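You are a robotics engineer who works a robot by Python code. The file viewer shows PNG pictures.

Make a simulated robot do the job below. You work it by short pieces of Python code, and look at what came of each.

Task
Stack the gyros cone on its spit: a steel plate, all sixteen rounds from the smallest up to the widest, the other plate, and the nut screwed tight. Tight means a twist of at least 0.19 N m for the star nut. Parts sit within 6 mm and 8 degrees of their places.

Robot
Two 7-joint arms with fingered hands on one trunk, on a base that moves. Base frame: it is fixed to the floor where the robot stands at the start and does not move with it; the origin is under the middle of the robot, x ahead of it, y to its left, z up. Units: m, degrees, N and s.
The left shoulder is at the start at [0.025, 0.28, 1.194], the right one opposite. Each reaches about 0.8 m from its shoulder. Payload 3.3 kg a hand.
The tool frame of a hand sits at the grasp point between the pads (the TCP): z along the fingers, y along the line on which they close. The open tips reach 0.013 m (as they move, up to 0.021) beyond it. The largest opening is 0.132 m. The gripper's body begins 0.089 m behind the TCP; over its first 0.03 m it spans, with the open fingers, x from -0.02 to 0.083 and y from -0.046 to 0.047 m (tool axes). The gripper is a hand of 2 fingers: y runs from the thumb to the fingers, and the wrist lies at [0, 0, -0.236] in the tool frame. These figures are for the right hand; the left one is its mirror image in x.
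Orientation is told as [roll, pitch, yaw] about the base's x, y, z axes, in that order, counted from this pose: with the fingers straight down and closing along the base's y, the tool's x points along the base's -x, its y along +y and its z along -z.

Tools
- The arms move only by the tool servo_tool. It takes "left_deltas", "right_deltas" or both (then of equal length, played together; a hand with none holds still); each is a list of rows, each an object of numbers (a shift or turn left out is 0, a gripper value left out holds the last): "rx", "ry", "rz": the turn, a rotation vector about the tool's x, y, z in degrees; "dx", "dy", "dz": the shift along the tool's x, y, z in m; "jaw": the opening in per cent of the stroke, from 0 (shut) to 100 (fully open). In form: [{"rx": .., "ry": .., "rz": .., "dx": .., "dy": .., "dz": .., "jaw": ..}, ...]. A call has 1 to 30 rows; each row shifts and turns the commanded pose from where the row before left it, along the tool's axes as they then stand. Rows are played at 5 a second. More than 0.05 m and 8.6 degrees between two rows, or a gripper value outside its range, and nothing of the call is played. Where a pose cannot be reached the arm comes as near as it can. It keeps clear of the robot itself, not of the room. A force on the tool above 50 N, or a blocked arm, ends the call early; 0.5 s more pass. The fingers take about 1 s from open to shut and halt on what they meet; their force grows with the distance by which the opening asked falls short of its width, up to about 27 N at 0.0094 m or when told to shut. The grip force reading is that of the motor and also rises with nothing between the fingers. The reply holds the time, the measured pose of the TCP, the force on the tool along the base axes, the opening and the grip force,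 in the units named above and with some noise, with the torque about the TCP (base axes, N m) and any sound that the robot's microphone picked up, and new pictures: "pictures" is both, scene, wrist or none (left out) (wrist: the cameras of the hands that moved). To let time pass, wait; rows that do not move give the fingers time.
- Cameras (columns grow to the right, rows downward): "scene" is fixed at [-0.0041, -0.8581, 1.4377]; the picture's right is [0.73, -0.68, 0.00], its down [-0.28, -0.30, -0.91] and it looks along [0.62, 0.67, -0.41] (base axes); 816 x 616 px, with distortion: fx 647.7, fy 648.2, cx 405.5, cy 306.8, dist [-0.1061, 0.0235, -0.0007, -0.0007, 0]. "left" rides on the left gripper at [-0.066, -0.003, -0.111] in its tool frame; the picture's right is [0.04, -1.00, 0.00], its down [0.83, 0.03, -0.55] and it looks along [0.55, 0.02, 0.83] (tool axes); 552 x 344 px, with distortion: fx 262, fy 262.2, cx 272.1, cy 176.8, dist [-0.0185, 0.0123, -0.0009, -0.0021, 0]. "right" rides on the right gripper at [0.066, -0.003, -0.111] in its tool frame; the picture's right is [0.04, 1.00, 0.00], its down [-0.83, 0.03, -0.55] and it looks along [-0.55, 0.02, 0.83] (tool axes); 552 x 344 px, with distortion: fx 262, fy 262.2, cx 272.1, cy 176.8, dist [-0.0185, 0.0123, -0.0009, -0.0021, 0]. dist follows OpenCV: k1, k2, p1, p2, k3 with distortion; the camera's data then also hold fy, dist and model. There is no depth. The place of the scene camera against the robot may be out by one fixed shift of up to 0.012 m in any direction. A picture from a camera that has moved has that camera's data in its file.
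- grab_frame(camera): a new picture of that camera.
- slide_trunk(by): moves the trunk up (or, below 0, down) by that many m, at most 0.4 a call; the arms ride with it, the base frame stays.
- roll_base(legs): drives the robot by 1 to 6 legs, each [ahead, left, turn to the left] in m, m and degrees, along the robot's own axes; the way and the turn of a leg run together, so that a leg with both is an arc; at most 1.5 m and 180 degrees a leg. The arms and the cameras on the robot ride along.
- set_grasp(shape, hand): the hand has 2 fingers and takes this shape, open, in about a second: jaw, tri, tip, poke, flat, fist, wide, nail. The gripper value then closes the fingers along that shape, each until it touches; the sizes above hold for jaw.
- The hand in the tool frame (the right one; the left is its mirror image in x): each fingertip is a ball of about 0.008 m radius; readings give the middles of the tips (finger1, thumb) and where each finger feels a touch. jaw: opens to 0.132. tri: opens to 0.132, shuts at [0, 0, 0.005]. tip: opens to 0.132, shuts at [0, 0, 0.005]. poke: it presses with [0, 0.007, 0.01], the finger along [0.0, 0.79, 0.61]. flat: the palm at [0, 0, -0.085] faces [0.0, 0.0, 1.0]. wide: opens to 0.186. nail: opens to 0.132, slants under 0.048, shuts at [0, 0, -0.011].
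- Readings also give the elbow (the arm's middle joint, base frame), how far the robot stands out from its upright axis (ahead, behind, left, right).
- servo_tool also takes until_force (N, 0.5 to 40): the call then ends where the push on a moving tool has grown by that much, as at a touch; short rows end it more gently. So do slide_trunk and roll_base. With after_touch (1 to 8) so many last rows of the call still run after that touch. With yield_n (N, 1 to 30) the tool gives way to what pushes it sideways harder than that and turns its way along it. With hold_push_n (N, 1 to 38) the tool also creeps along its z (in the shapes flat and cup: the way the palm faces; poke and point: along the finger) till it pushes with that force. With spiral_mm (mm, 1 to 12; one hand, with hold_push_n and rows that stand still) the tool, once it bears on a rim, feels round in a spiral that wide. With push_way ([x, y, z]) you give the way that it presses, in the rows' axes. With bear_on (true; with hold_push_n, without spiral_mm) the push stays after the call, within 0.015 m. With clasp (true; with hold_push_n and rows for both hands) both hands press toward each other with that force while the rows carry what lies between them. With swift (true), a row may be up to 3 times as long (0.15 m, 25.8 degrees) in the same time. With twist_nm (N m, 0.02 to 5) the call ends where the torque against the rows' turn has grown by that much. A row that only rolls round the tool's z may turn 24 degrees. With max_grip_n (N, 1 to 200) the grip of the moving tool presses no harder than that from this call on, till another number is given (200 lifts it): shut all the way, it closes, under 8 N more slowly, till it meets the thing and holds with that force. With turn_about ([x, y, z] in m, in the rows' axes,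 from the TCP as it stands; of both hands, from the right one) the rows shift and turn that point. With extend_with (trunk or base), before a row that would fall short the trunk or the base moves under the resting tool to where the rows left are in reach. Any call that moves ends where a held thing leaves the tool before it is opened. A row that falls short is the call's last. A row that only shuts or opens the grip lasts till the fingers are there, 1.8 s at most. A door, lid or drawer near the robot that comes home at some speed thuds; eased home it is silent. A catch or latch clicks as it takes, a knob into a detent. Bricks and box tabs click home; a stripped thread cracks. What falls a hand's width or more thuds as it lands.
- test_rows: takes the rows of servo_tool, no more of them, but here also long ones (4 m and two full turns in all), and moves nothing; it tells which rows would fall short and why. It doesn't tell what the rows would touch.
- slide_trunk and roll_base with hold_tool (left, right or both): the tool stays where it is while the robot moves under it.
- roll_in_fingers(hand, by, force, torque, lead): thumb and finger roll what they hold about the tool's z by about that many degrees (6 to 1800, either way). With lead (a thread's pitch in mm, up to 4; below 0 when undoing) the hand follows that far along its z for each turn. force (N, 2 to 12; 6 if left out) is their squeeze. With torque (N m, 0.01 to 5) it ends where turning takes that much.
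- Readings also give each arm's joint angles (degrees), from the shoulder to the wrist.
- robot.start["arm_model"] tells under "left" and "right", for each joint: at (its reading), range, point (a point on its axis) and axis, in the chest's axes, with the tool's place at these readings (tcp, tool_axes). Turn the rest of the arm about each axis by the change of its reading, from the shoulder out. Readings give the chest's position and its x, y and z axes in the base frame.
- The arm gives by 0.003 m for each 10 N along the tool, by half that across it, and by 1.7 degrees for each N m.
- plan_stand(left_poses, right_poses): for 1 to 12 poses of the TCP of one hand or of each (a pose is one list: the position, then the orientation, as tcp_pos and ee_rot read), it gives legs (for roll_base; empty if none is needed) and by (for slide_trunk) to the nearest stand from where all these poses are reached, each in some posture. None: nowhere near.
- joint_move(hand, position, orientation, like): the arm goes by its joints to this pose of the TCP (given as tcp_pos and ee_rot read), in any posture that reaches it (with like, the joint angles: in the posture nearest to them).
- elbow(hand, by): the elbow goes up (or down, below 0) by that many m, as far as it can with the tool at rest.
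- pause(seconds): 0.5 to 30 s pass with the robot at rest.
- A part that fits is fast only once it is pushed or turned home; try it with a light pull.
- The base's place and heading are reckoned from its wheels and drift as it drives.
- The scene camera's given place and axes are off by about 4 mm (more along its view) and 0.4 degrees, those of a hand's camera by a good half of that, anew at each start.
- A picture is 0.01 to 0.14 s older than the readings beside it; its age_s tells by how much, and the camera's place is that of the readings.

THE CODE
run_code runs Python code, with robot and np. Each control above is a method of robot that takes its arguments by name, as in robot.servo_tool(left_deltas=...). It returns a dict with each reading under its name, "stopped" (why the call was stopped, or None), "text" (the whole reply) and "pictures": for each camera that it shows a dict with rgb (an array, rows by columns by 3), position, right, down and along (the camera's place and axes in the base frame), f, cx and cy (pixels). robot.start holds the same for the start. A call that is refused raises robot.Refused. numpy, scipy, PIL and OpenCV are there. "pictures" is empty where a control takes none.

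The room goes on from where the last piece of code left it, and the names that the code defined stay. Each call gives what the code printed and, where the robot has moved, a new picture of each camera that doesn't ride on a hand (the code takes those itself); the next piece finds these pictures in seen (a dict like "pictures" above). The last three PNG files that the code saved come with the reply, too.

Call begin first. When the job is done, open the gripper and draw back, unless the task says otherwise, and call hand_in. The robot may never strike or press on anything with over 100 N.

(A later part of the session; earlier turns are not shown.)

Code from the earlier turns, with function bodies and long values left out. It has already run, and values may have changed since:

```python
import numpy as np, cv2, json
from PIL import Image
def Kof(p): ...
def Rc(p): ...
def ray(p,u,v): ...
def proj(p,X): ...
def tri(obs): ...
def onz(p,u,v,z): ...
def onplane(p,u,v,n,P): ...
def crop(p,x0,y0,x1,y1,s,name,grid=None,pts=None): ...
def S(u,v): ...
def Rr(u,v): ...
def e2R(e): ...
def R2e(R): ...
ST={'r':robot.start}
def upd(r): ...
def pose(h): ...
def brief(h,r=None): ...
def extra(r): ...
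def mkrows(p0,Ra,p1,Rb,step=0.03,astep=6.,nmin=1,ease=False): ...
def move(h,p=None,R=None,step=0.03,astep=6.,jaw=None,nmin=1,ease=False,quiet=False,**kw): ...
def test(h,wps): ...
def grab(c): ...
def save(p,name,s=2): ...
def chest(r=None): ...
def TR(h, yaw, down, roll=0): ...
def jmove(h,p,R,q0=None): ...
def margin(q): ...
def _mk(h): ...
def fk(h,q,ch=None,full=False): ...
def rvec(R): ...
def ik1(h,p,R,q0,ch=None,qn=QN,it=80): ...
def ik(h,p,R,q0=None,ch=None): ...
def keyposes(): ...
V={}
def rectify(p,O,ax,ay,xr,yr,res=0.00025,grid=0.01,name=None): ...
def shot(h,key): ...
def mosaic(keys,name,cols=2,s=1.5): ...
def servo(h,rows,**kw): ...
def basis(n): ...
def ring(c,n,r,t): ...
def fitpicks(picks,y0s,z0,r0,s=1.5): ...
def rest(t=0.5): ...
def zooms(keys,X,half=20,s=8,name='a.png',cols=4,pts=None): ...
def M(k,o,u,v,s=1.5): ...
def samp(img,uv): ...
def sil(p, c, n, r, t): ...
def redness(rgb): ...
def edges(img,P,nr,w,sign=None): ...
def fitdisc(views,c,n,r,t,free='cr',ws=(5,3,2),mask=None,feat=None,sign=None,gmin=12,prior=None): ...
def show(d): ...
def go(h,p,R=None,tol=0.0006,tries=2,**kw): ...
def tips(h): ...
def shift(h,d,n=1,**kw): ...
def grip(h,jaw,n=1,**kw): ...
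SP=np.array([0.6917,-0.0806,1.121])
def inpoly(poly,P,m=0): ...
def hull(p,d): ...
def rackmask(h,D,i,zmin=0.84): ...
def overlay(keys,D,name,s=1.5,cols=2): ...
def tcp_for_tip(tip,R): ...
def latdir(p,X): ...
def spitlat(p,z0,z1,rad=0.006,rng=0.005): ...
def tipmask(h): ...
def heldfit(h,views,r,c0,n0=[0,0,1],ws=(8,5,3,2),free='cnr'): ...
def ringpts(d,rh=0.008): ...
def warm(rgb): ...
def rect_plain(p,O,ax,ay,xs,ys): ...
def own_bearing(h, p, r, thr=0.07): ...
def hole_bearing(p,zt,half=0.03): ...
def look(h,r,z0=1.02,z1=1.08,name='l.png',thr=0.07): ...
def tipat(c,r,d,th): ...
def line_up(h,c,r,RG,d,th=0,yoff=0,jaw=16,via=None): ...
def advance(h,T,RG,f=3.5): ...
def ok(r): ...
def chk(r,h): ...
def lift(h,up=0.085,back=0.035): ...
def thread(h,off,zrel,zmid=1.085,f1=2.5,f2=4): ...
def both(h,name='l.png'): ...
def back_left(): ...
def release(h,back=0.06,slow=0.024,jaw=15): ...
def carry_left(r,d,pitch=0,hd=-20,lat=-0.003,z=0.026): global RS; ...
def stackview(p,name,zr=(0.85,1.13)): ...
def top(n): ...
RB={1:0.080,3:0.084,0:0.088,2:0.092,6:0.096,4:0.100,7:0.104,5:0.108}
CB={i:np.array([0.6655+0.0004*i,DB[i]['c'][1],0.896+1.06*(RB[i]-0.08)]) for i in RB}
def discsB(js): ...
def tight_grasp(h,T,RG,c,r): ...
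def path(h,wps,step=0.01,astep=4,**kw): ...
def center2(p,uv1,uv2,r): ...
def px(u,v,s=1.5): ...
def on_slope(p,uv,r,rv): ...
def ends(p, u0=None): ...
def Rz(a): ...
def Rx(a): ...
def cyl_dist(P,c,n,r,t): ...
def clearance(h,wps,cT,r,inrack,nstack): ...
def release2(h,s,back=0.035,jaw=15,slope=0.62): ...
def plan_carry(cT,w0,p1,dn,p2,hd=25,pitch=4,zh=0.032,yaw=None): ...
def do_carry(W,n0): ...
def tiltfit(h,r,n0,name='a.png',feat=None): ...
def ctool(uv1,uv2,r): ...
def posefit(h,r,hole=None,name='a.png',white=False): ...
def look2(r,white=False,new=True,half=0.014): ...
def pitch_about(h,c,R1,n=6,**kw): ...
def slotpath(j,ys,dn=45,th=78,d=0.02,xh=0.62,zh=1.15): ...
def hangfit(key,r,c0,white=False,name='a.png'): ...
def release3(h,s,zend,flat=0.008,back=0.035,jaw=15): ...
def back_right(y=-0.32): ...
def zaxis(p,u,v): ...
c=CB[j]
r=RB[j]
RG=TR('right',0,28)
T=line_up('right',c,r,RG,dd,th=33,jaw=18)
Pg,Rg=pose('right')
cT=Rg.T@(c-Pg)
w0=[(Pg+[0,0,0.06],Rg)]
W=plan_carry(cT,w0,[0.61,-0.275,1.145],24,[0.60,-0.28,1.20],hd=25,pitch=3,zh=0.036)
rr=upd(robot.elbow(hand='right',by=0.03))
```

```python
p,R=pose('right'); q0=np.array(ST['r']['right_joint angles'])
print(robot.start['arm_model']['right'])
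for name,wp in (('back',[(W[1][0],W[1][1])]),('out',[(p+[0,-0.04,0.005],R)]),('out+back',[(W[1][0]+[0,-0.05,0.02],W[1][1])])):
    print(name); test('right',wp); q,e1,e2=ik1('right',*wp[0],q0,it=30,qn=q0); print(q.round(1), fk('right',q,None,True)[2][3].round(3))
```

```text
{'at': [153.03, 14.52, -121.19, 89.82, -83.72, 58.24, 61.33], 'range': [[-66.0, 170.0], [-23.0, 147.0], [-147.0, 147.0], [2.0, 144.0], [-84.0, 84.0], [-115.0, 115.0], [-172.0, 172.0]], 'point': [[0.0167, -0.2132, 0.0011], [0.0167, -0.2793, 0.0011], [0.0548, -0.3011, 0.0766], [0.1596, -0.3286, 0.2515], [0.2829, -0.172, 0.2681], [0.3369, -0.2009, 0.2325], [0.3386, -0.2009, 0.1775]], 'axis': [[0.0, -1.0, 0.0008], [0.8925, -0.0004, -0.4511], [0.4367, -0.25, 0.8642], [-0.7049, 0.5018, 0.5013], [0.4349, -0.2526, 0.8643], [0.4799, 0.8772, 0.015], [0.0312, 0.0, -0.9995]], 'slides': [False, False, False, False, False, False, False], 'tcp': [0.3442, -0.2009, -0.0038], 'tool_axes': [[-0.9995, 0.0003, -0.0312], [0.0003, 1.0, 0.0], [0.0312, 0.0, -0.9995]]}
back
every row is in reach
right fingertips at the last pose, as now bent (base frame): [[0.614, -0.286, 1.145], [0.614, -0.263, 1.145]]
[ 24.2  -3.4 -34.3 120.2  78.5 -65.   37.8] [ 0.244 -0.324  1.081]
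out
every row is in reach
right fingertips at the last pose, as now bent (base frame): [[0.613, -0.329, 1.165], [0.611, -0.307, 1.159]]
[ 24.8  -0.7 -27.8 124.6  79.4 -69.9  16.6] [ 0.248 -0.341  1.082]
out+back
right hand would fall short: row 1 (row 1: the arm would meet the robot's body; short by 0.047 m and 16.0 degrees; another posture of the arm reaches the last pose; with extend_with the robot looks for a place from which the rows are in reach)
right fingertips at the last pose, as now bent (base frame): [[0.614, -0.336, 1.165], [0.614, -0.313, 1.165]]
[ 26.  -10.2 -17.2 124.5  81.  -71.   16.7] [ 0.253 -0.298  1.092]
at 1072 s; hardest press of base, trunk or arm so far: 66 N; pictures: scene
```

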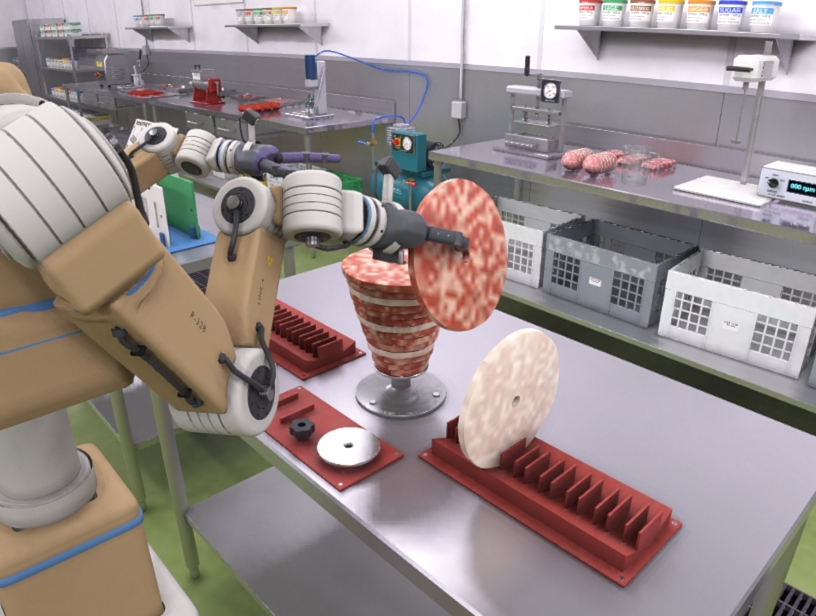

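```python
Rf=W[-1][1]
def cand(dn,yw,x,y):
    Rl=TR('right',0,dn)
    w=[(np.array([x,y,1.172]),Rz(yw*0.3)@Rx(-20)@Rl),(np.array([x,y,1.195]),Rz(yw*0.6)@Rx(-45)@Rl),(np.array([x,y+0.005,1.2]),Rz(yw*0.8)@Rx(-68)@Rl),(np.array([x-0.01,y+0.01,1.2]),Rz(yw)@Rx(-90)@Rl)]
    return w+W[-2:]
for a in ((12,20,0.63,-0.31),(8,18,0.62,-0.30)):
    w=cand(*a); print(a); clearance('right',w,cT,r,[5],14); test('right',w)
```

```text
(12, 20, 0.63, -0.31)
[ 0.63  -0.31   1.172] [ 22.  26. -39. 122.  36. -57.  80.] 0.0 0.0 round: B5 0.030 arm: B5 0.147 tors 0.025
[ 0.63  -0.31   1.195] [ 24.  30. -40. 124.  33. -57.  60.] 0.0 0.0 round: B5 0.042 arm: B5 0.152 tors 0.019
[ 0.63  -0.305  1.2  ] [ 23.  30. -41. 123.  33. -50.  38.] 0.0 0.0 round: B5 0.090 arm: B5 0.159 tors 0.010
[ 0.62 -0.3   1.2 ] [ 20.  34. -41. 124.  32. -42.  20.] 0.0 0.0 round: spit 0.133 arm: B5 0.156 tors 0.000
[ 0.641 -0.136  1.175] [ 31.  20. -55. 104.  24. -28.  26.] 0.0 0.0 round: spit 0.051 arm: stack 0.081 tors 0.000
[ 0.66  -0.087  1.157] [ 33.  10. -57.  92.  26. -23.  23.] 0.0 0.0 round: spit 0.039 arm: stack 0.044 tors 0.000
every row is in reach
right fingertips at the last pose, as now bent (base frame): [[0.663, -0.084, 1.171], [0.664, -0.084, 1.148]]
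(8, 18, 0.62, -0.3)
[ 0.62  -0.3    1.172] [ 21.  27. -45. 123.  44. -51.  76.] 0.0 0.0 round: B5 0.036 arm: B5 0.148 tors 0.025
[ 0.62  -0.3    1.195] [ 25.  33. -46. 125.  39. -52.  60.] 0.0 0.0 round: B5 0.046 arm: B5 0.153 tors 0.019
[ 0.62  -0.295  1.2  ] [ 25.  34. -47. 124.  37. -48.  40.] 0.0 0.0 round: B5 0.090 arm: B5 0.163 tors 0.010
[ 0.61 -0.29  1.2 ] [ 23.  38. -48. 125.  36. -42.  22.] 0.0 0.0 round: spit 0.126 arm: B5 0.162 tors 0.000
[ 0.641 -0.136  1.175] [ 34.  22. -61. 104.  27. -28.  29.] 0.0 0.0 round: spit 0.051 arm: stack 0.081 tors 0.000
[ 0.66  -0.087  1.157] [ 36.  12. -63.  92.  29. -24.  27.] 0.0 0.0 round: spit 0.039 arm: stack 0.044 tors 0.000
every row is in reach
right fingertips at the last pose, as now bent (base frame): [[0.663, -0.084, 1.171], [0.664, -0.084, 1.148]]
at 1072 s; hardest press of base, trunk or arm so far: 66 N; pictures: scene
```

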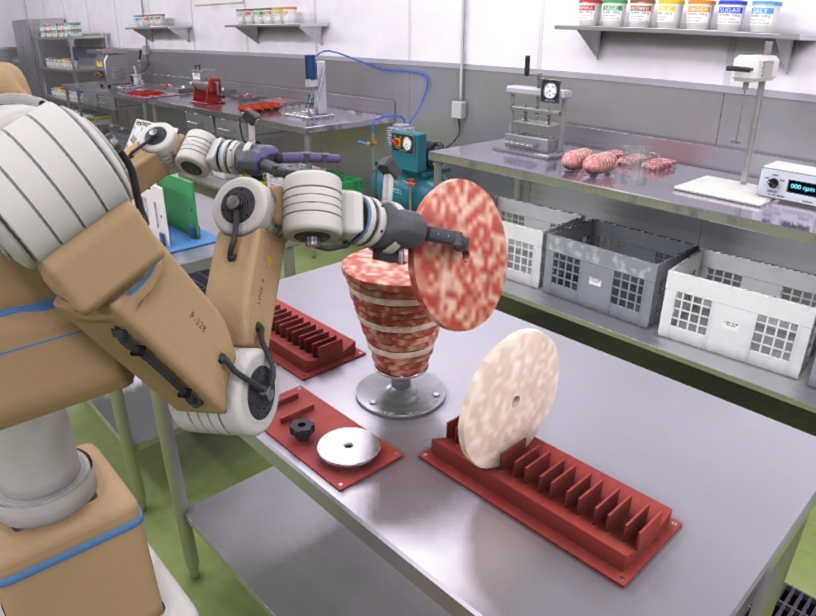

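```python
w=cand(12,20,0.63,-0.31); w[0][0][2]=1.18
p,R=pose('right')
chk(move('right',p+[0.008,-0.022,0.006],R,step=0.006),'right')
chk(move('right',*w[0],step=0.008,astep=2.5),'right'); print(ST['r']['right_elbow'])
```

```text
SHORT
right t 1072.4 p [0.6079, -0.2785, 1.1568] e [33.3, 62.2, -144.6] F [-0.3, 0.7, -5.1] T [0.01, 0.08, -0.01] w 0.0102 g 27.3 q [25.2, -8.4, -32.1, 122.2, 85.2, -62.3, 10.3] stop None
   | right_touch: [[-0.0006, 0.0073, 0.0041], [-0.0002, -0.0062, 0.0039]]
   | right hand out of reach, approached as far as the arm can: row 1 (row 1: the arm would meet the robot's body; short by 0.005 m and 0.0 degrees)
   | right joints allow a turn about the tool's z of: [0.0, 0.0]
   | hardest press of base, trunk or arm so far: 66 N
   | stops so far: 1
right t 1072.4 p [0.6079, -0.2785, 1.1568] e [33.3, 62.2, -144.6] F [-0.3, 0.7, -5.1] T [0.01, 0.08, -0.01] w 0.0102 g 27.3 q [25.2, -8.4, -32.1, 122.2, 85.2, -62.3, 10.3] stop None
   | right_touch: [[-0.0006, 0.0073, 0.0041], [-0.0002, -0.0062, 0.0039]]
   | right hand out of reach, approached as far as the arm can: row 1 (row 1: the arm would meet the robot's body; short by 0.005 m and 0.0 degrees)
   | right joints allow a turn about the tool's z of: [0.0, 0.0]
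   | hardest press of base, trunk or arm so far: 66 N
   | stops so far: 1
Traceback (most recent call last):
  File "code150", line 3, in <module>
    chk(move('right',p+[0.008,-0.022,0.006],R,step=0.006),'right')
    ~~~^^^^^^^^^^^^^^^^^^^^^^^^^^^^^^^^^^^^^^^^^^^^^^^^^^^^^^^^^^^
  File "code51", line 4, in chk
    if not ok(r): brief(h); extra(r); raise RuntimeError('move ended early')
                                      ^^^^^^^^^^^^^^^^^^^^^^^^^^^^^^^^^^^^^^
RuntimeError: move ended early
at 1072 s; hardest press of base, trunk or arm so far: 66 N; pictures: scene
```

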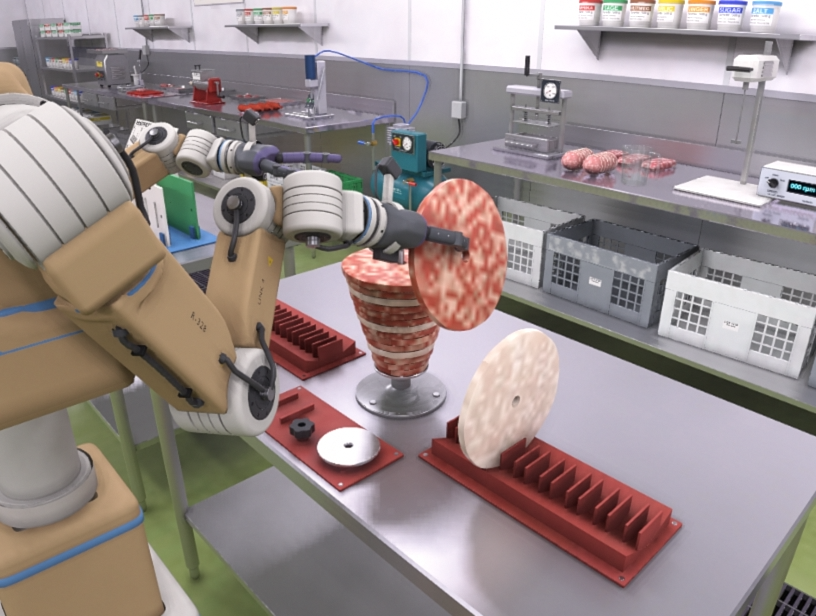

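```python
p,R=pose('right')
def trows(rows): 
    t=robot.test_rows(right_deltas=rows)['text']; print('   ',t.split('\n')[0]); return 'every row' in t
for nm,(pp,RR,st,ast) in {'w0 2 rows':(w[0][0],w[0][1],0.025,8),'w0 3 rows':(w[0][0],w[0][1],0.016,5),'out 1 row':(p+[0,-0.03,0.005],R,0.05,8),'out 2 rows':(p+[0,-0.03,0.005],R,0.016,8),'back':(W[1][0],W[1][1],0.02,8)}.items():
    rows=mkrows(p,R,pp,RR,st,ast); print(nm,len(rows)); trows(rows)
```

```text
w0 2 rows 2
    every row is in reach
w0 3 rows 3
    every row is in reach
out 1 row 1
    right hand would fall short: row 1 (row 1: the arm would meet the robot's body; short by 0.031 m and 0.0 degrees; another posture of the arm reaches the last pose; with extend_with the robot looks for a place from which the rows are in reach)
out 2 rows 2
    right hand would fall short: row 1, 2 (row 1: the arm would meet the robot's body; short by 0.015 m and 0.0 degrees; another posture of the arm reaches the last pose; with extend_with the robot looks for a place from which the rows are in reach)
back 2
    every row is in reach
at 1072 s; hardest press of base, trunk or arm so far: 66 N; pictures: scene
```

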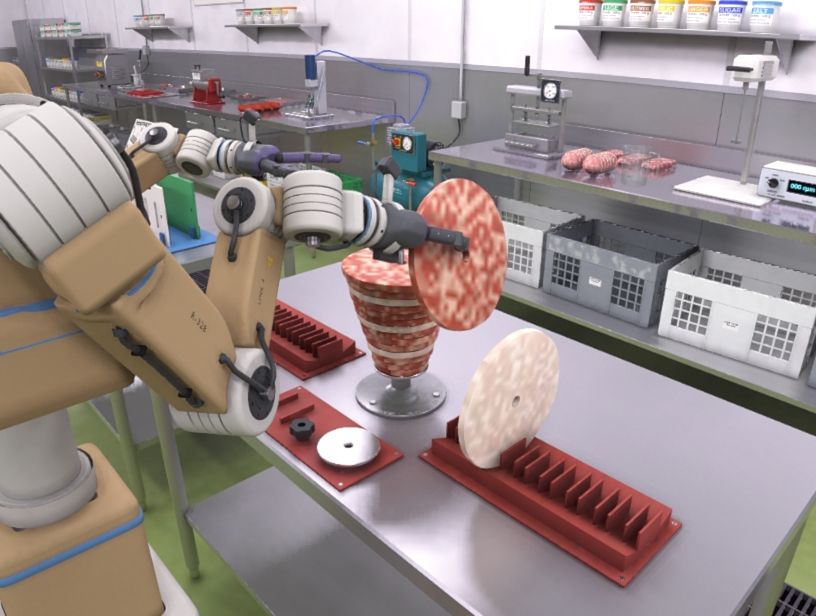

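```python
rows=mkrows(p,R,w[0][0],w[0][1],0.016,5)
rr=servo('right',rows); brief('right'); extra(rr); print(rr['right_elbow'])
p,R=pose('right'); rows=[]; p0,Ra=p,R
for pp,RR in w[1:4]: rows+=mkrows(p0,Ra,pp,RR,0.02,5); p0,Ra=pp,RR
trows(rows); clearance('right',w[1:],cT,r,[5],14)
```

```text
right t 1073.4 p [0.6292, -0.3093, 1.1808] e [60.2, 66.6, -115.9] F [0.4, 1.1, -4.4] T [-0.01, 0.11, 0.03] w 0.0102 g 26.9 q [14.4, 7.1, -20.6, 123.8, 26.0, -56.7, 62.3] stop None
   | right_touch: [[0.0003, 0.0079, 0.0037], [0.0007, -0.0067, 0.0043]]
   | right joints allow a turn about the tool's z of: [50.0, -330.0]
   | hardest press of base, trunk or arm so far: 66 N
   | stops so far: 1
[0.199, -0.387, 1.0617]
    every row is in reach
[ 0.63  -0.31   1.195] [ 15.  13. -21. 124.  20. -55.  47.] 0.0 0.0 round: B5 0.048 arm: B5 0.157 tors 0.019
[ 0.63  -0.305  1.2  ] [ 14.  15. -22. 123.  19. -48.  28.] 0.0 0.0 round: B5 0.090 arm: B5 0.159 tors 0.010
[ 0.62 -0.3   1.2 ] [ 11.  19. -23. 124.  16. -40.  12.] 0.0 0.0 round: spit 0.133 arm: B5 0.156 tors 0.000
[ 0.641 -0.136  1.175] [ 21.  10. -37. 104.  10. -25.  15.] 0.0 0.0 round: spit 0.051 arm: stack 0.081 tors 0.000
[ 0.66  -0.087  1.157] [ 23.   1. -39.  92.  13. -20.  10.] 0.0 0.0 round: spit 0.039 arm: stack 0.044 tors 0.000
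at 1073 s; hardest press of base, trunk or arm so far: 66 N; pictures: scene
```

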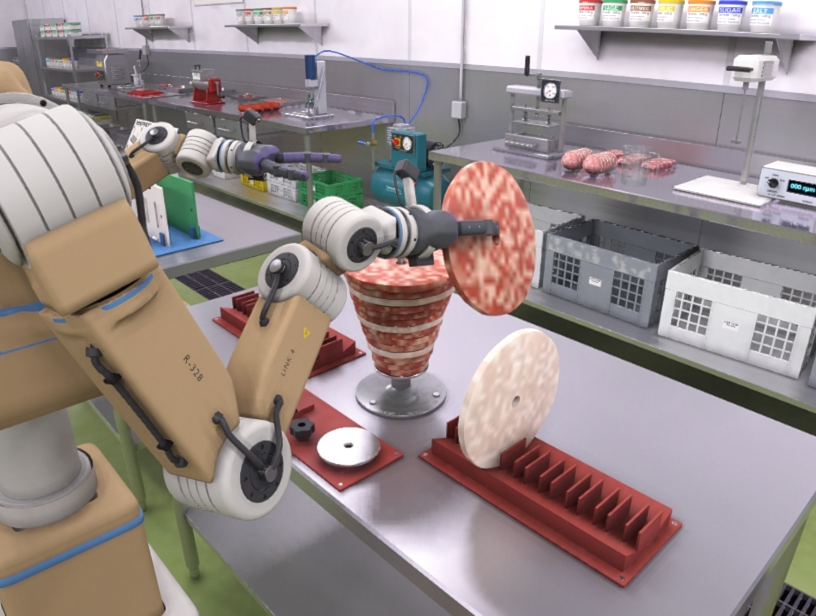

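```python
chk(servo('right',rows),'right'); brief('right'); print(ST['r']['right_elbow'])
p,R=pose('right')
rows=mkrows(p,R,*w[4],0.02,5,1,True)+mkrows(*w[4],*w[5],0.012,5,1,True)
if trows(rows[:30]):
    chk(move('right',*w[4],step=0.02,ease=True,quiet=True),'right'); brief('right')
    chk(move('right',*w[5],step=0.012,ease=True),'right')
    off,d=look2(r)
```

```text
right t 1077.4 p [0.6217, -0.3003, 1.2017] e [89.9, 0.0, -81.8] F [0.2, 0.7, -4.6] T [0.05, 0.14, -0.02] w 0.0103 g 26.7 q [14.3, 26.5, -30.8, 124.3, 22.6, -41.0, 16.0] stop None
[0.1907, -0.474, 1.0836]
    every row is in reach
right t 1080.5 p [0.6403, -0.1345, 1.1737] e [93.0, -0.1, -65.0] F [0.3, -0.6, -4.7] T [-0.01, 0.15, -0.01] w 0.0103 g 27.1 q [22.9, 13.0, -42.6, 105.4, 14.8, -26.2, 17.6] stop None
right t 1083.1 p [0.6604, -0.0873, 1.1578] e [93.2, 0.2, -65.1] F [-0.4, 0.3, -5.6] T [-0.02, 0.09, 0.0] w 0.0103 g 26.9 q [26.1, 4.3, -45.2, 93.2, 17.7, -21.0, 14.4] stop None
   | right_touch: [[-0.0011, 0.0079, 0.0037], [0.0003, -0.0064, 0.0038]]
   | right joints allow a turn about the tool's z of: [70.0, -260.0]
   | hardest press of base, trunk or arm so far: 66 N
   | stops so far: 1
fit off mm [-4.1 -5.8] z 1.1578 tilt [ 4.1 -0.1] lever 0.0232 dz 0.9
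top hole lat -6.0 sc 0.81 top-hole off [-3.6 -5.5]
at 1084 s; hardest press of base, trunk or arm so far: 66 N; pictures: scene, b.png, a.png
```

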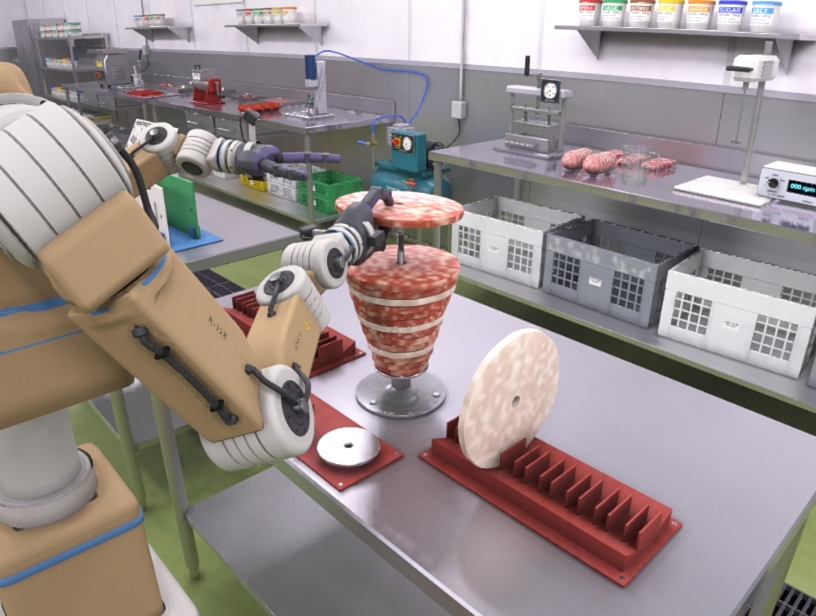

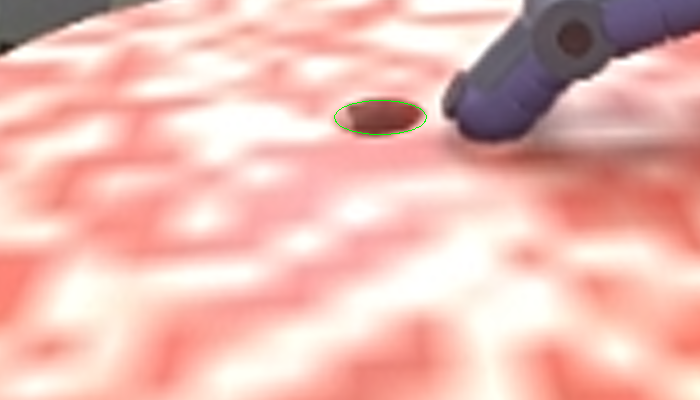

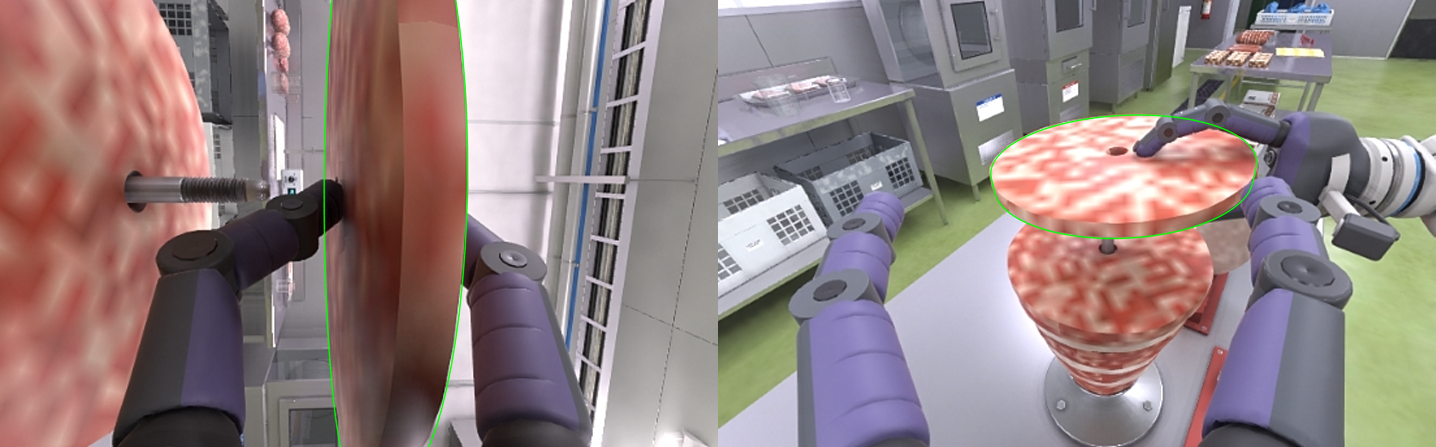

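```python
zt=1.0615
p,R=pose('right'); c0=d['c'].copy(); R1=TR('right',25,3,-90); Q=R1@R.T
c1=np.r_[c0[:2]-off[:2]*[1,0.85],1.143]
go('right',c1+Q@(p-c0),R1,step=0.004,astep=2,tol=0.001,tries=1)
off,d=look2(r)
Image.fromarray(cv2.resize(V['H1']['rgb'][90:200,170:330],None,fx=6,fy=6,interpolation=cv2.INTER_CUBIC)).save('c.png')
```

```text
right t 1085.3 p [0.6636, -0.0824, 1.1455] e [87.0, -0.1, -65.0] F [-0.4, -0.2, -5.1] T [-0.02, 0.12, 0.0] w 0.0103 g 27.2 q [27.4, 3.6, -44.7, 93.8, 15.5, -29.1, 14.8] stop None
fit off mm [-1.4 -0.1] z 1.1423 tilt [9.9 2.8] lever 0.0229 dz 0.5
top hole lat -0.4 sc 0.72 top-hole off [-0.   0.1]
at 1086 s; hardest press of base, trunk or arm so far: 66 N; pictures: scene, b.png, a.png, c.png
```

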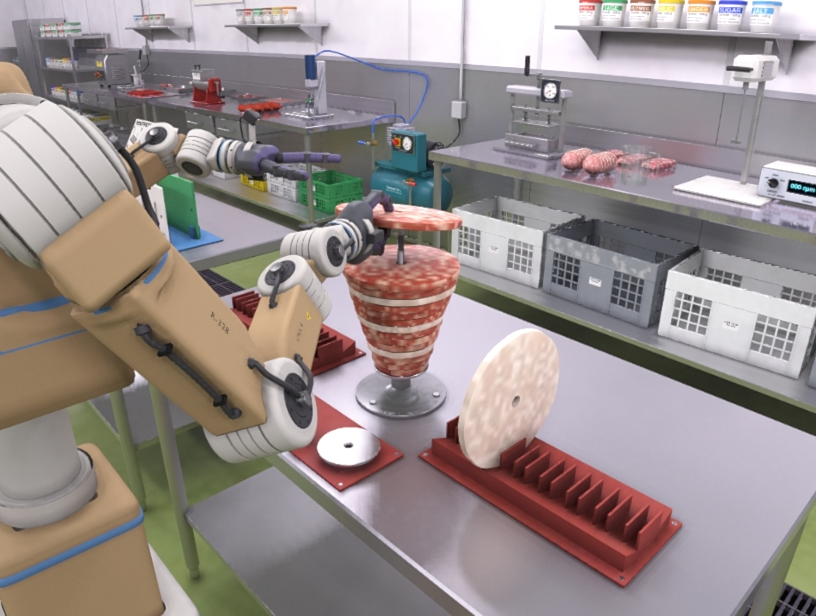

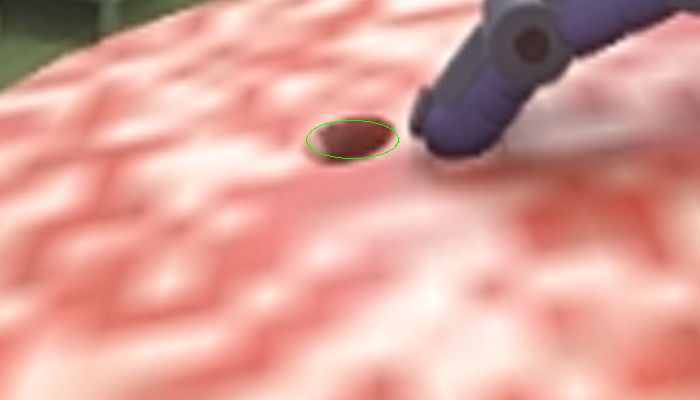

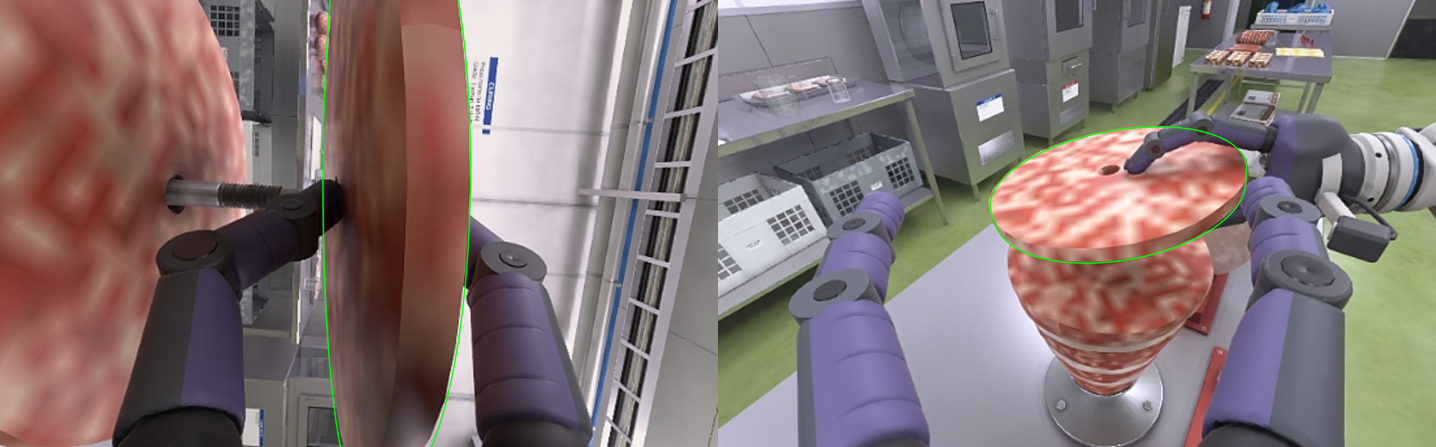

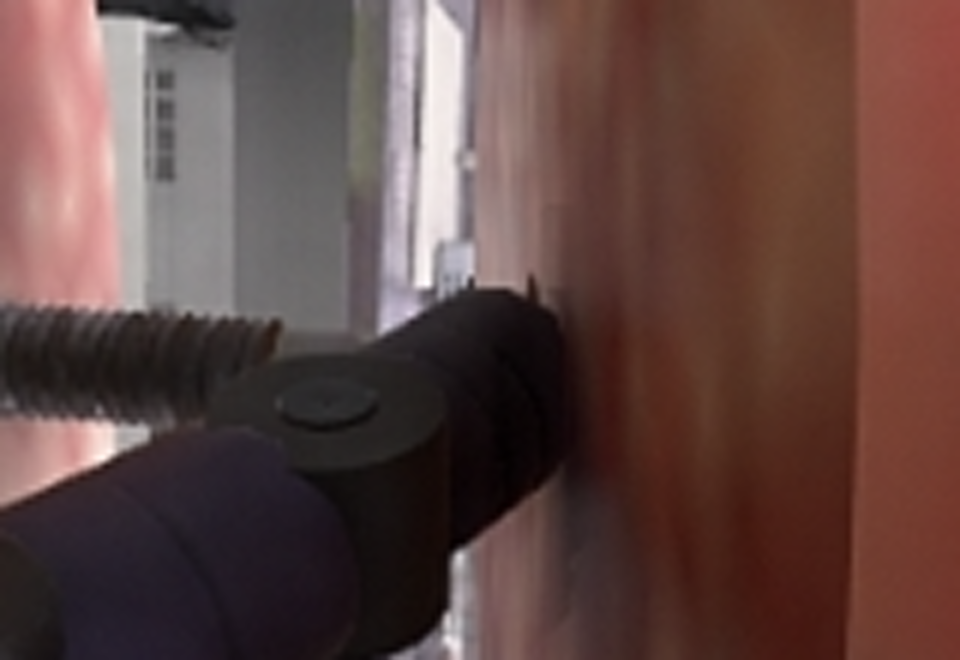

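```python
k=thread('right',np.array([-0.0016,0.0008,0]),zt+0.062,f1=3.5)
if k:
    p,R=pose('right'); cc=np.r_[SP[:2],p[2]-0.004]
    rr=pitch_about('right',cc,TR('right',25,9,-90),until_force=4)
    if ok(rr):
        rr=move('right',np.r_[pose('right')[0][:2],zt+0.053],step=0.003,until_force=4)
print(pose('right')[0][2]-zt); both('right')
```

```text
right t 1088.0 p [0.6643, -0.0821, 1.1212] e [87.0, -0.1, -65.0] F [0.1, 0.3, -5.0] T [0.0, 0.15, 0.0] w 0.0103 g 26.7 q [26.0, 3.5, -45.1, 90.3, 15.8, -24.6, 15.0] stop None
right t 1089.7 p [0.6669, -0.0834, 1.1257] e [81.0, 0.2, -65.0] F [-1.1, 0.2, -5.1] T [-0.01, 0.11, -0.04] w 0.0103 g 27.1 q [28.9, 3.8, -44.6, 93.2, 12.7, -35.5, 17.4] stop None
right t 1091.0 p [0.6646, -0.084, 1.1149] e [80.9, 0.3, -65.1] F [1.9, -0.5, -4.4] T [-0.01, 0.1, -0.05] w 0.0103 g 27.0 q [28.0, 3.9, -45.0, 92.0, 13.3, -33.6, 17.2] stop None
   | right_touch: [[0.0006, 0.0082, 0.0034], [0.0, -0.0058, 0.0041]]
   | right joints allow a turn about the tool's z of: [50.0, -290.0]
   | hardest press of base, trunk or arm so far: 66 N
   | stops so far: 1
0.05339999999999989
at 1091 s; hardest press of base, trunk or arm so far: 66 N; pictures: scene, l.png
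```

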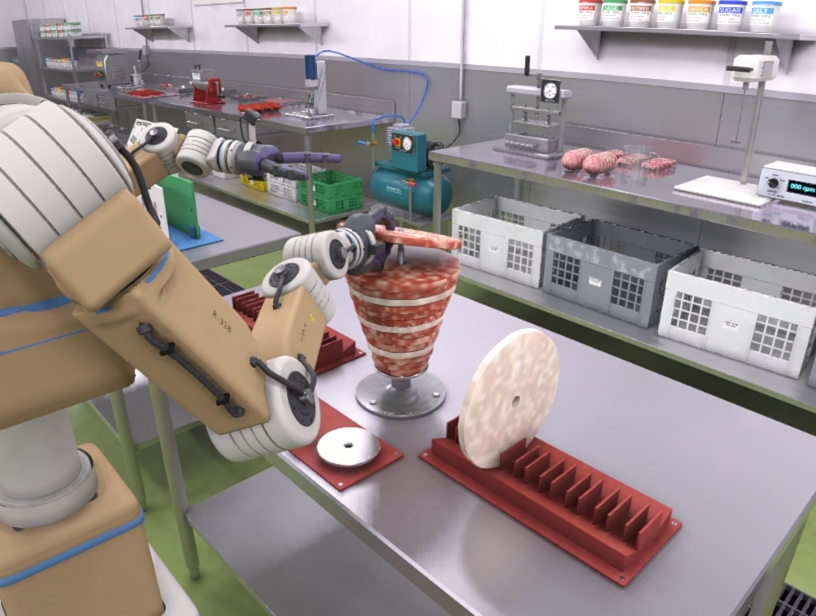

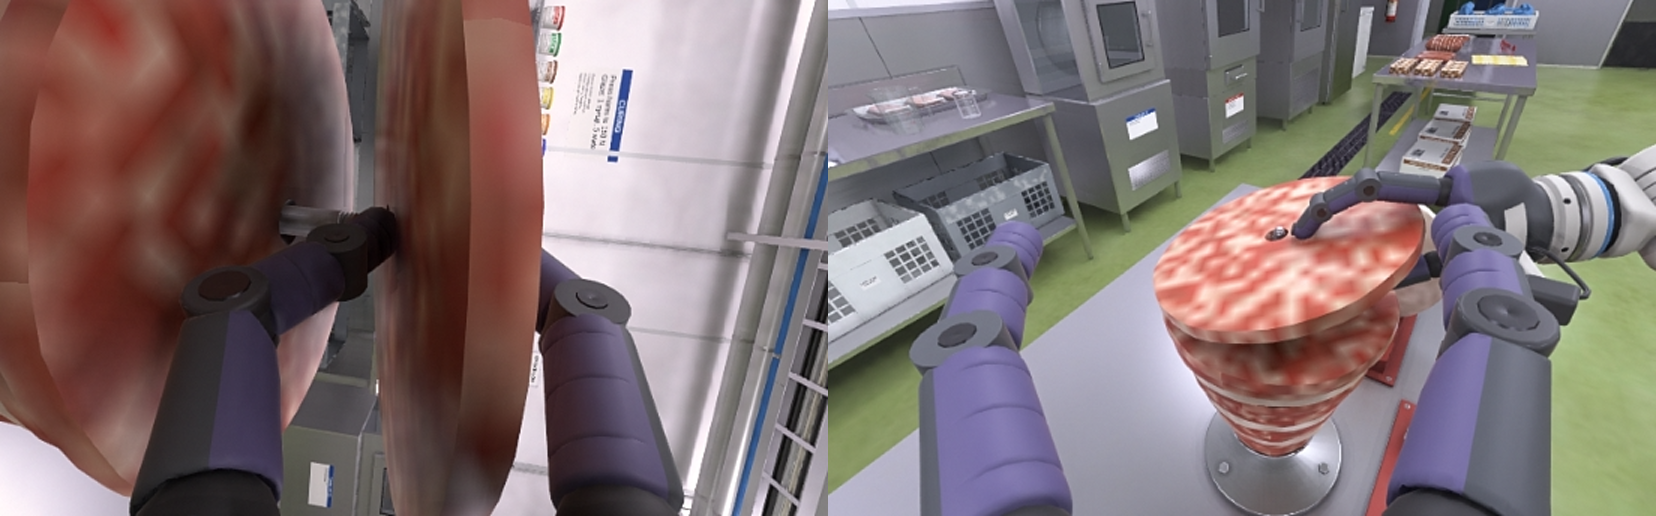

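```python
k=release3('right',0.077,zt+0.024,flat=0.02); both('right')
```

```text
rel [None, [-0.001, -0.0087, 0.0052]] [-1.2, 0.7, -4.5]
right t 1101.2 p [0.5807, -0.1226, 1.0874] e [81.0, 0.2, -65.0] F [0.1, -0.2, 0.5] T [0.01, 0.0, 0.01] w 0.0187 g 0.0 q [12.8, 13.3, -47.5, 110.6, 20.5, -33.4, 10.7] stop None
   | right joints allow a turn about the tool's z of: [130.0, -230.0]
   | hardest press of base, trunk or arm so far: 66 N
   | stops so far: 1
   | right joints allow a turn about the tool's z of: [180.0, -200.0]
   | hardest press of base, trunk or arm so far: 66 N
   | stops so far: 1
at 1103 s; hardest press of base, trunk or arm so far: 66 N; pictures: scene, l.png
```

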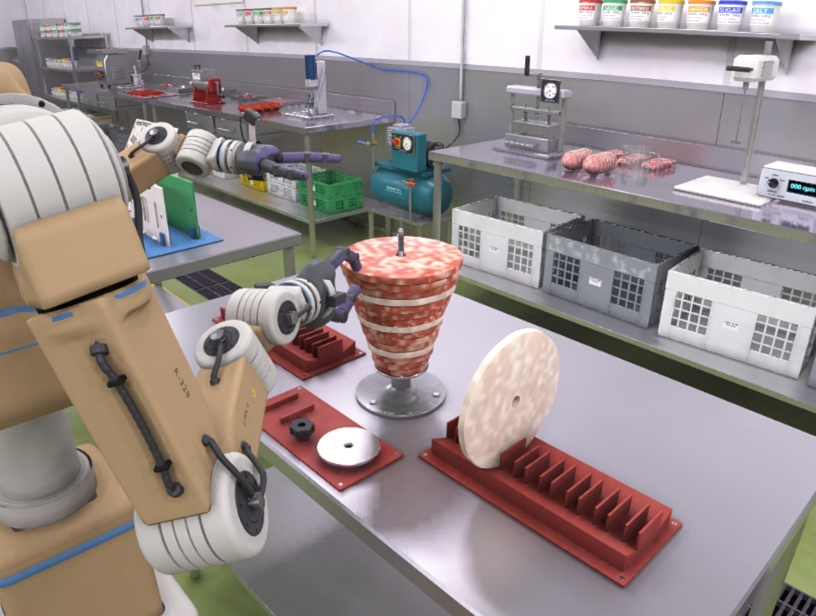

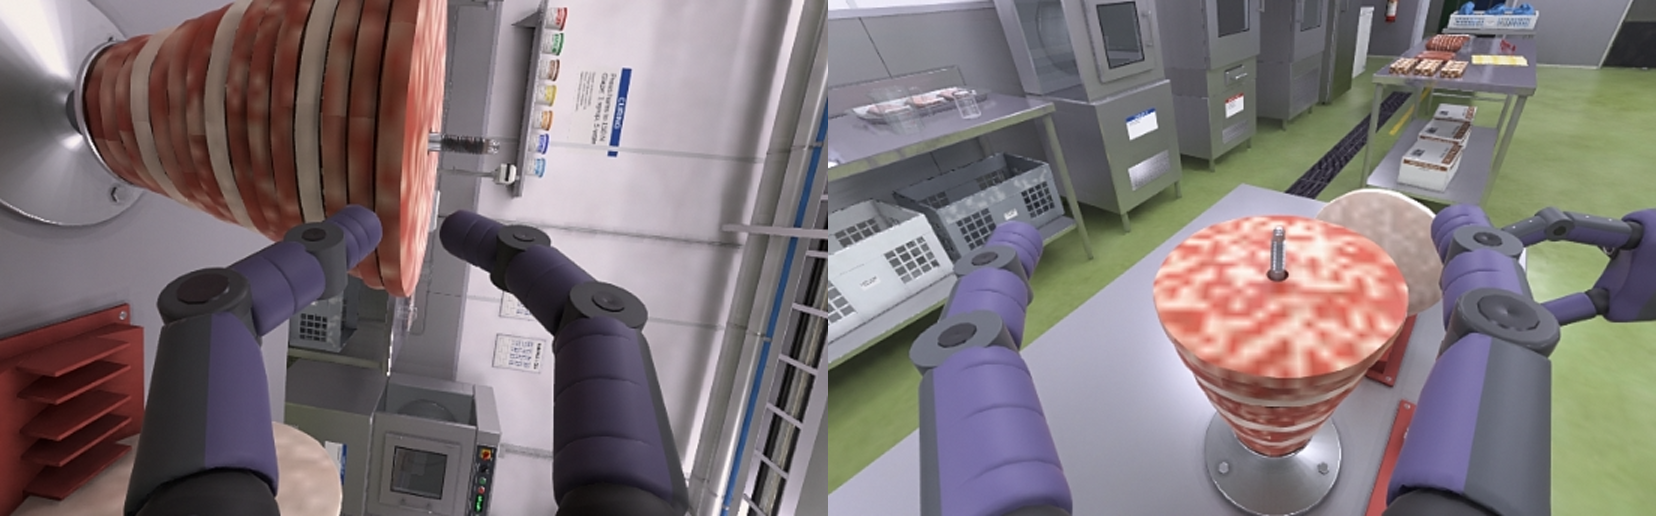

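```python
print('stack top',zaxis(V['H2'],(1277-828)/1.5,275/1.5),zaxis(V['H1'],433/1.5,143/1.5),top(15))
j=5; CB[5]=np.array([0.6645,-0.361,0.9257]); c=CB[j]; r=RB[j]; dd=r-0.031; RG=TR('right',0,28)
p,R=pose('right')
wp=[(np.array([0.525,-0.20,1.09]),TR('right',15,3,-90)),(np.array([0.535,-0.36,1.06]),TR('right',0,20,0))]
test('right',wp)
chk(move('right',*wp[0],quiet=True),'right')
chk(move('right',*wp[1],astep=7.5,quiet=True),'right'); brief('right')
T=line_up('right',c,r,RG,dd,th=33,jaw=18); print(T)
overlay(['G'],discsB([5]),'a.png',1.5); print(tips('right'))
```

```text
stack top [ 0.6909 -0.081   1.0763] [ 0.692  -0.0823  1.0777] 1.0725
every row is in reach
right fingertips at the last pose, as now bent (base frame): [[0.54, -0.377, 1.059], [0.539, -0.341, 1.059]]
right t 1107.9 p [0.5366, -0.3589, 1.061] e [0.0, 69.8, 179.8] F [0.5, -0.3, -0.6] T [-0.02, -0.03, -0.01] w 0.0204 g 0.1 q [-8.5, 25.8, -25.2, 130.8, 30.7, -47.5, 96.5] stop None
right t 1111.4 p [0.5534, -0.3611, 0.986] e [-0.1, 61.9, -179.8] F [0.2, 0.6, -0.4] T [-0.01, 0.03, -0.01] w 0.0243 g 0.0 q [-4.6, 28.0, -26.1, 117.8, 20.2, -46.6, 110.1] stop None
[ 0.6345 -0.361   0.9447]
[[ 0.5576 -0.3811  0.9843]
 [ 0.556  -0.341   0.9851]]
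at 1112 s; hardest press of base, trunk or arm so far: 66 N; pictures: scene, a.png
```

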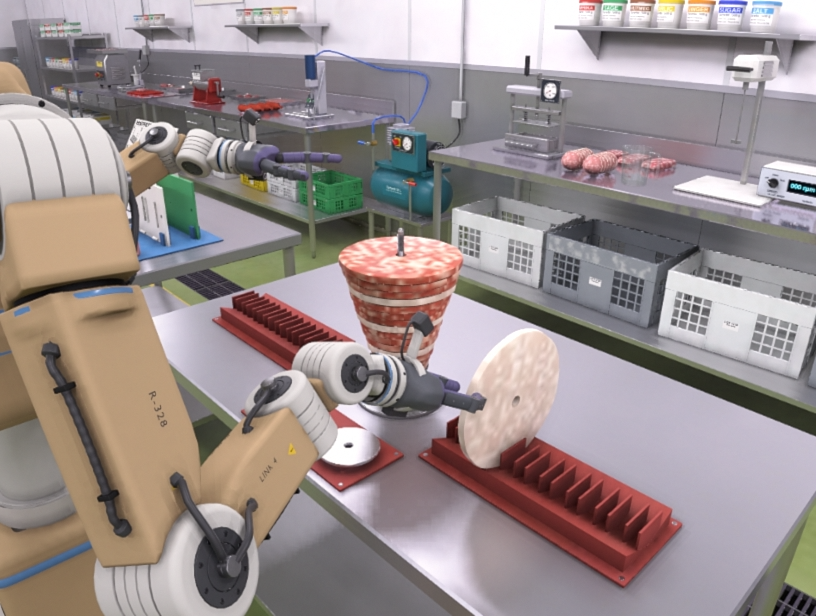

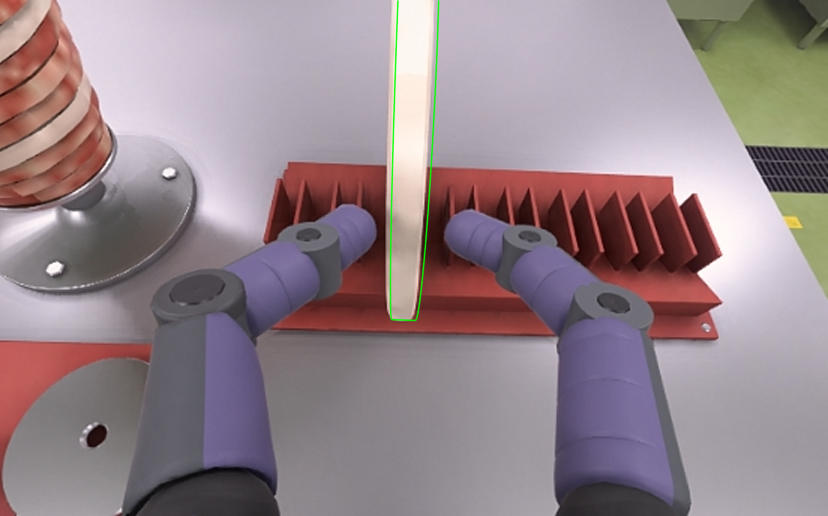

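```python
rr=advance('right',T+[0,0.0012,0],RG,f=3.5)
grip('right',0,4,max_grip_n=27); Pg,Rg=pose('right'); print(tips('right'))
cT=Rg.T@(c-Pg); cT[1]=0; print('cT',cT)
w0=[(Pg+[0,0,0.06],Rg)]
W=plan_carry(cT,w0,[0.625,-0.41,1.05],20,[0.615,-0.31,1.19],hd=25,pitch=0,zh=0.04,yaw=28)
W[-2][0][2]=1.185; W[-1][0][:2]+=[0.0,0.005]
clearance('right',W,cT,r,[],15)
p0,Ra=pose('right'); rows=[]
for pp,RR in W: rows+=mkrows(p0,Ra,pp,RR,0.04,8); p0,Ra=pp,RR
print(len(rows)); trows(rows[:30])
```

```text
right t 1119.1 p [0.6358, -0.3612, 0.9437] e [-0.1, 62.0, 179.8] F [-0.3, -0.3, 0.6] T [-0.01, -0.01, -0.02] w 0.0243 g 0.1 q [9.0, 20.9, -25.4, 93.0, 11.2, -36.9, 114.8] stop None
   None left to go [-0.0013  0.0014  0.001 ]
right t 1121.4 p [0.6355, -0.3611, 0.9437] e [0.0, 62.0, 179.9] F [0.9, -0.8, -0.1] T [0.0, -0.02, 0.02] w 0.0114 g 27.3 q [8.9, 21.1, -25.4, 93.1, 11.1, -36.9, 114.9] stop None
   | left_mean force: [-0.01, 0.06, -0.01]
   | right_mean force: [0.95, 0.03, 0.08]
   | right_touch: [[-0.0002, 0.0075, 0.0041], [-0.0003, -0.0064, 0.0044]]
   | right joints allow a turn about the tool's z of: [90.0, -360.0]
   | hardest press of base, trunk or arm so far: 66 N
   | stops so far: 1
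[[ 0.6397 -0.3735  0.9417]
 [ 0.6385 -0.3494  0.9419]]
cT [-0.0023  0.      0.0341]
[ 0.636 -0.361  1.004] [ 11.  24. -24. 104.   7. -49. 118.] 0.0 0.0 round: stack 0.167 arm: stack 0.157 tors 0.025
[ 0.625 -0.41   1.05 ] [  6.  33. -18. 111.   4. -42. 124.] 0.0 0.0 round: stack 0.183 arm: stack 0.174 tors 0.027
[ 0.622 -0.385  1.102] [  9.  30. -19. 119.   8. -52.  94.] 0.0 0.0 round: stack 0.177 arm: stack 0.196 tors 0.025
[ 0.62  -0.36   1.155] [ 12.  23. -20. 124.  16. -57.  58.] 0.0 0.0 round: stack 0.156 arm: stack 0.194 tors 0.019
[ 0.617 -0.335  1.19 ] [ 12.  20. -21. 127.  19. -53.  31.] 0.0 0.0 round: stack 0.144 arm: stack 0.194 tors 0.010
[ 0.615 -0.31   1.19 ] [  9.  23. -24. 124.  16. -38.  15.] 0.0 0.0 round: stack 0.112 arm: stack 0.178 tors 0.000
[ 0.64  -0.138  1.185] [ 23.  12. -38. 108.   9. -33.  18.] 0.0 0.0 round: spit 0.058 arm: stack 0.082 tors 0.000
[ 0.66  -0.088  1.161] [ 25.   2. -41.  95.  14. -26.  12.] 0.0 0.0 round: spit 0.041 arm: stack 0.039 tors 0.000
23
    every row is in reach
at 1121 s; hardest press of base, trunk or arm so far: 66 N; pictures: scene
```

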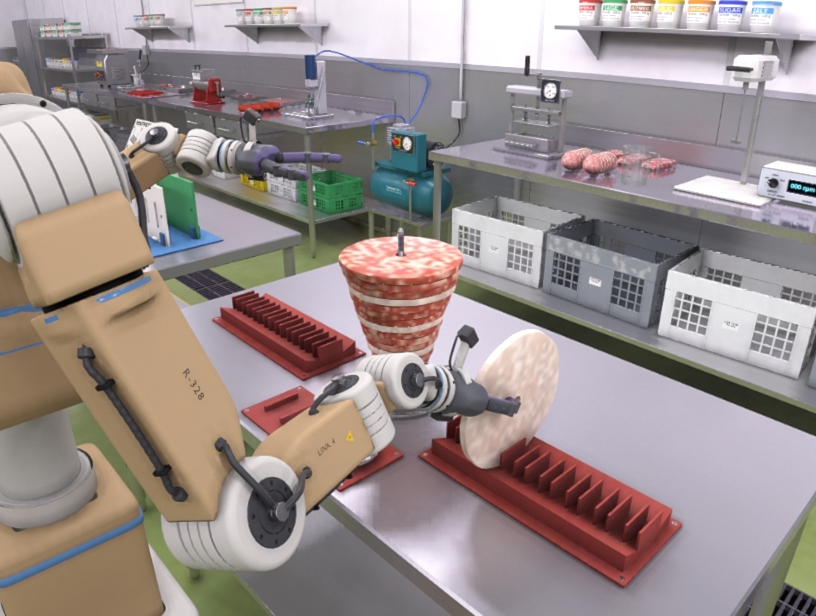

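```python
rr=shift('right',[0,0,0.03],6,until_force=12); brief('right'); chk(rr,'right')
do_carry(W,2)
off,d=look2(r,True,half=0.011)
```

```text
right t 1123.1 p [0.6356, -0.3623, 0.9725] e [-0.6, 61.9, 179.3] F [-0.9, -0.7, -4.8] T [0.0, 0.09, 0.02] w 0.0114 g 26.9 q [9.5, 22.9, -24.5, 99.3, 9.2, -43.1, 116.5] stop None
right t 1125.3 p [0.6256, -0.4087, 1.0501] e [-0.5, 70.2, 179.6] F [-0.9, 1.0, -5.4] T [0.04, 0.14, 0.04] w 0.0114 g 27.1 q [4.6, 31.3, -15.8, 111.6, 3.6, -41.9, 122.4] stop None
right t 1129.8 p [0.6154, -0.3113, 1.1905] e [89.9, -0.2, -82.1] F [0.3, -0.1, -5.1] T [-0.02, 0.16, -0.01] w 0.0107 g 27.4 q [20.1, 37.8, -45.4, 124.6, 35.6, -40.4, 20.9] stop None
right t 1135.9 p [0.6592, -0.0879, 1.1608] e [89.8, -0.1, -64.7] F [0.6, 0.1, -5.5] T [-0.04, 0.11, 0.03] w 0.0103 g 27.2 q [34.4, 11.1, -57.1, 95.4, 23.8, -29.5, 24.2] stop None
   | right_touch: [[-0.0004, 0.0074, 0.0044], [0.0, -0.0066, 0.0038]]
   | right joints allow a turn about the tool's z of: [100.0, -270.0]
   | hardest press of base, trunk or arm so far: 66 N
   | stops so far: 1
fit off mm [-0.1  1.4] z 1.1564 tilt [9.1 3.4] lever 0.0293 dz 1.2
top hole lat 0.2 sc 0.46 top-hole off [-0.2  1.7]
at 1137 s; hardest press of base, trunk or arm so far: 66 N; pictures: scene, b.png, a.png
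```

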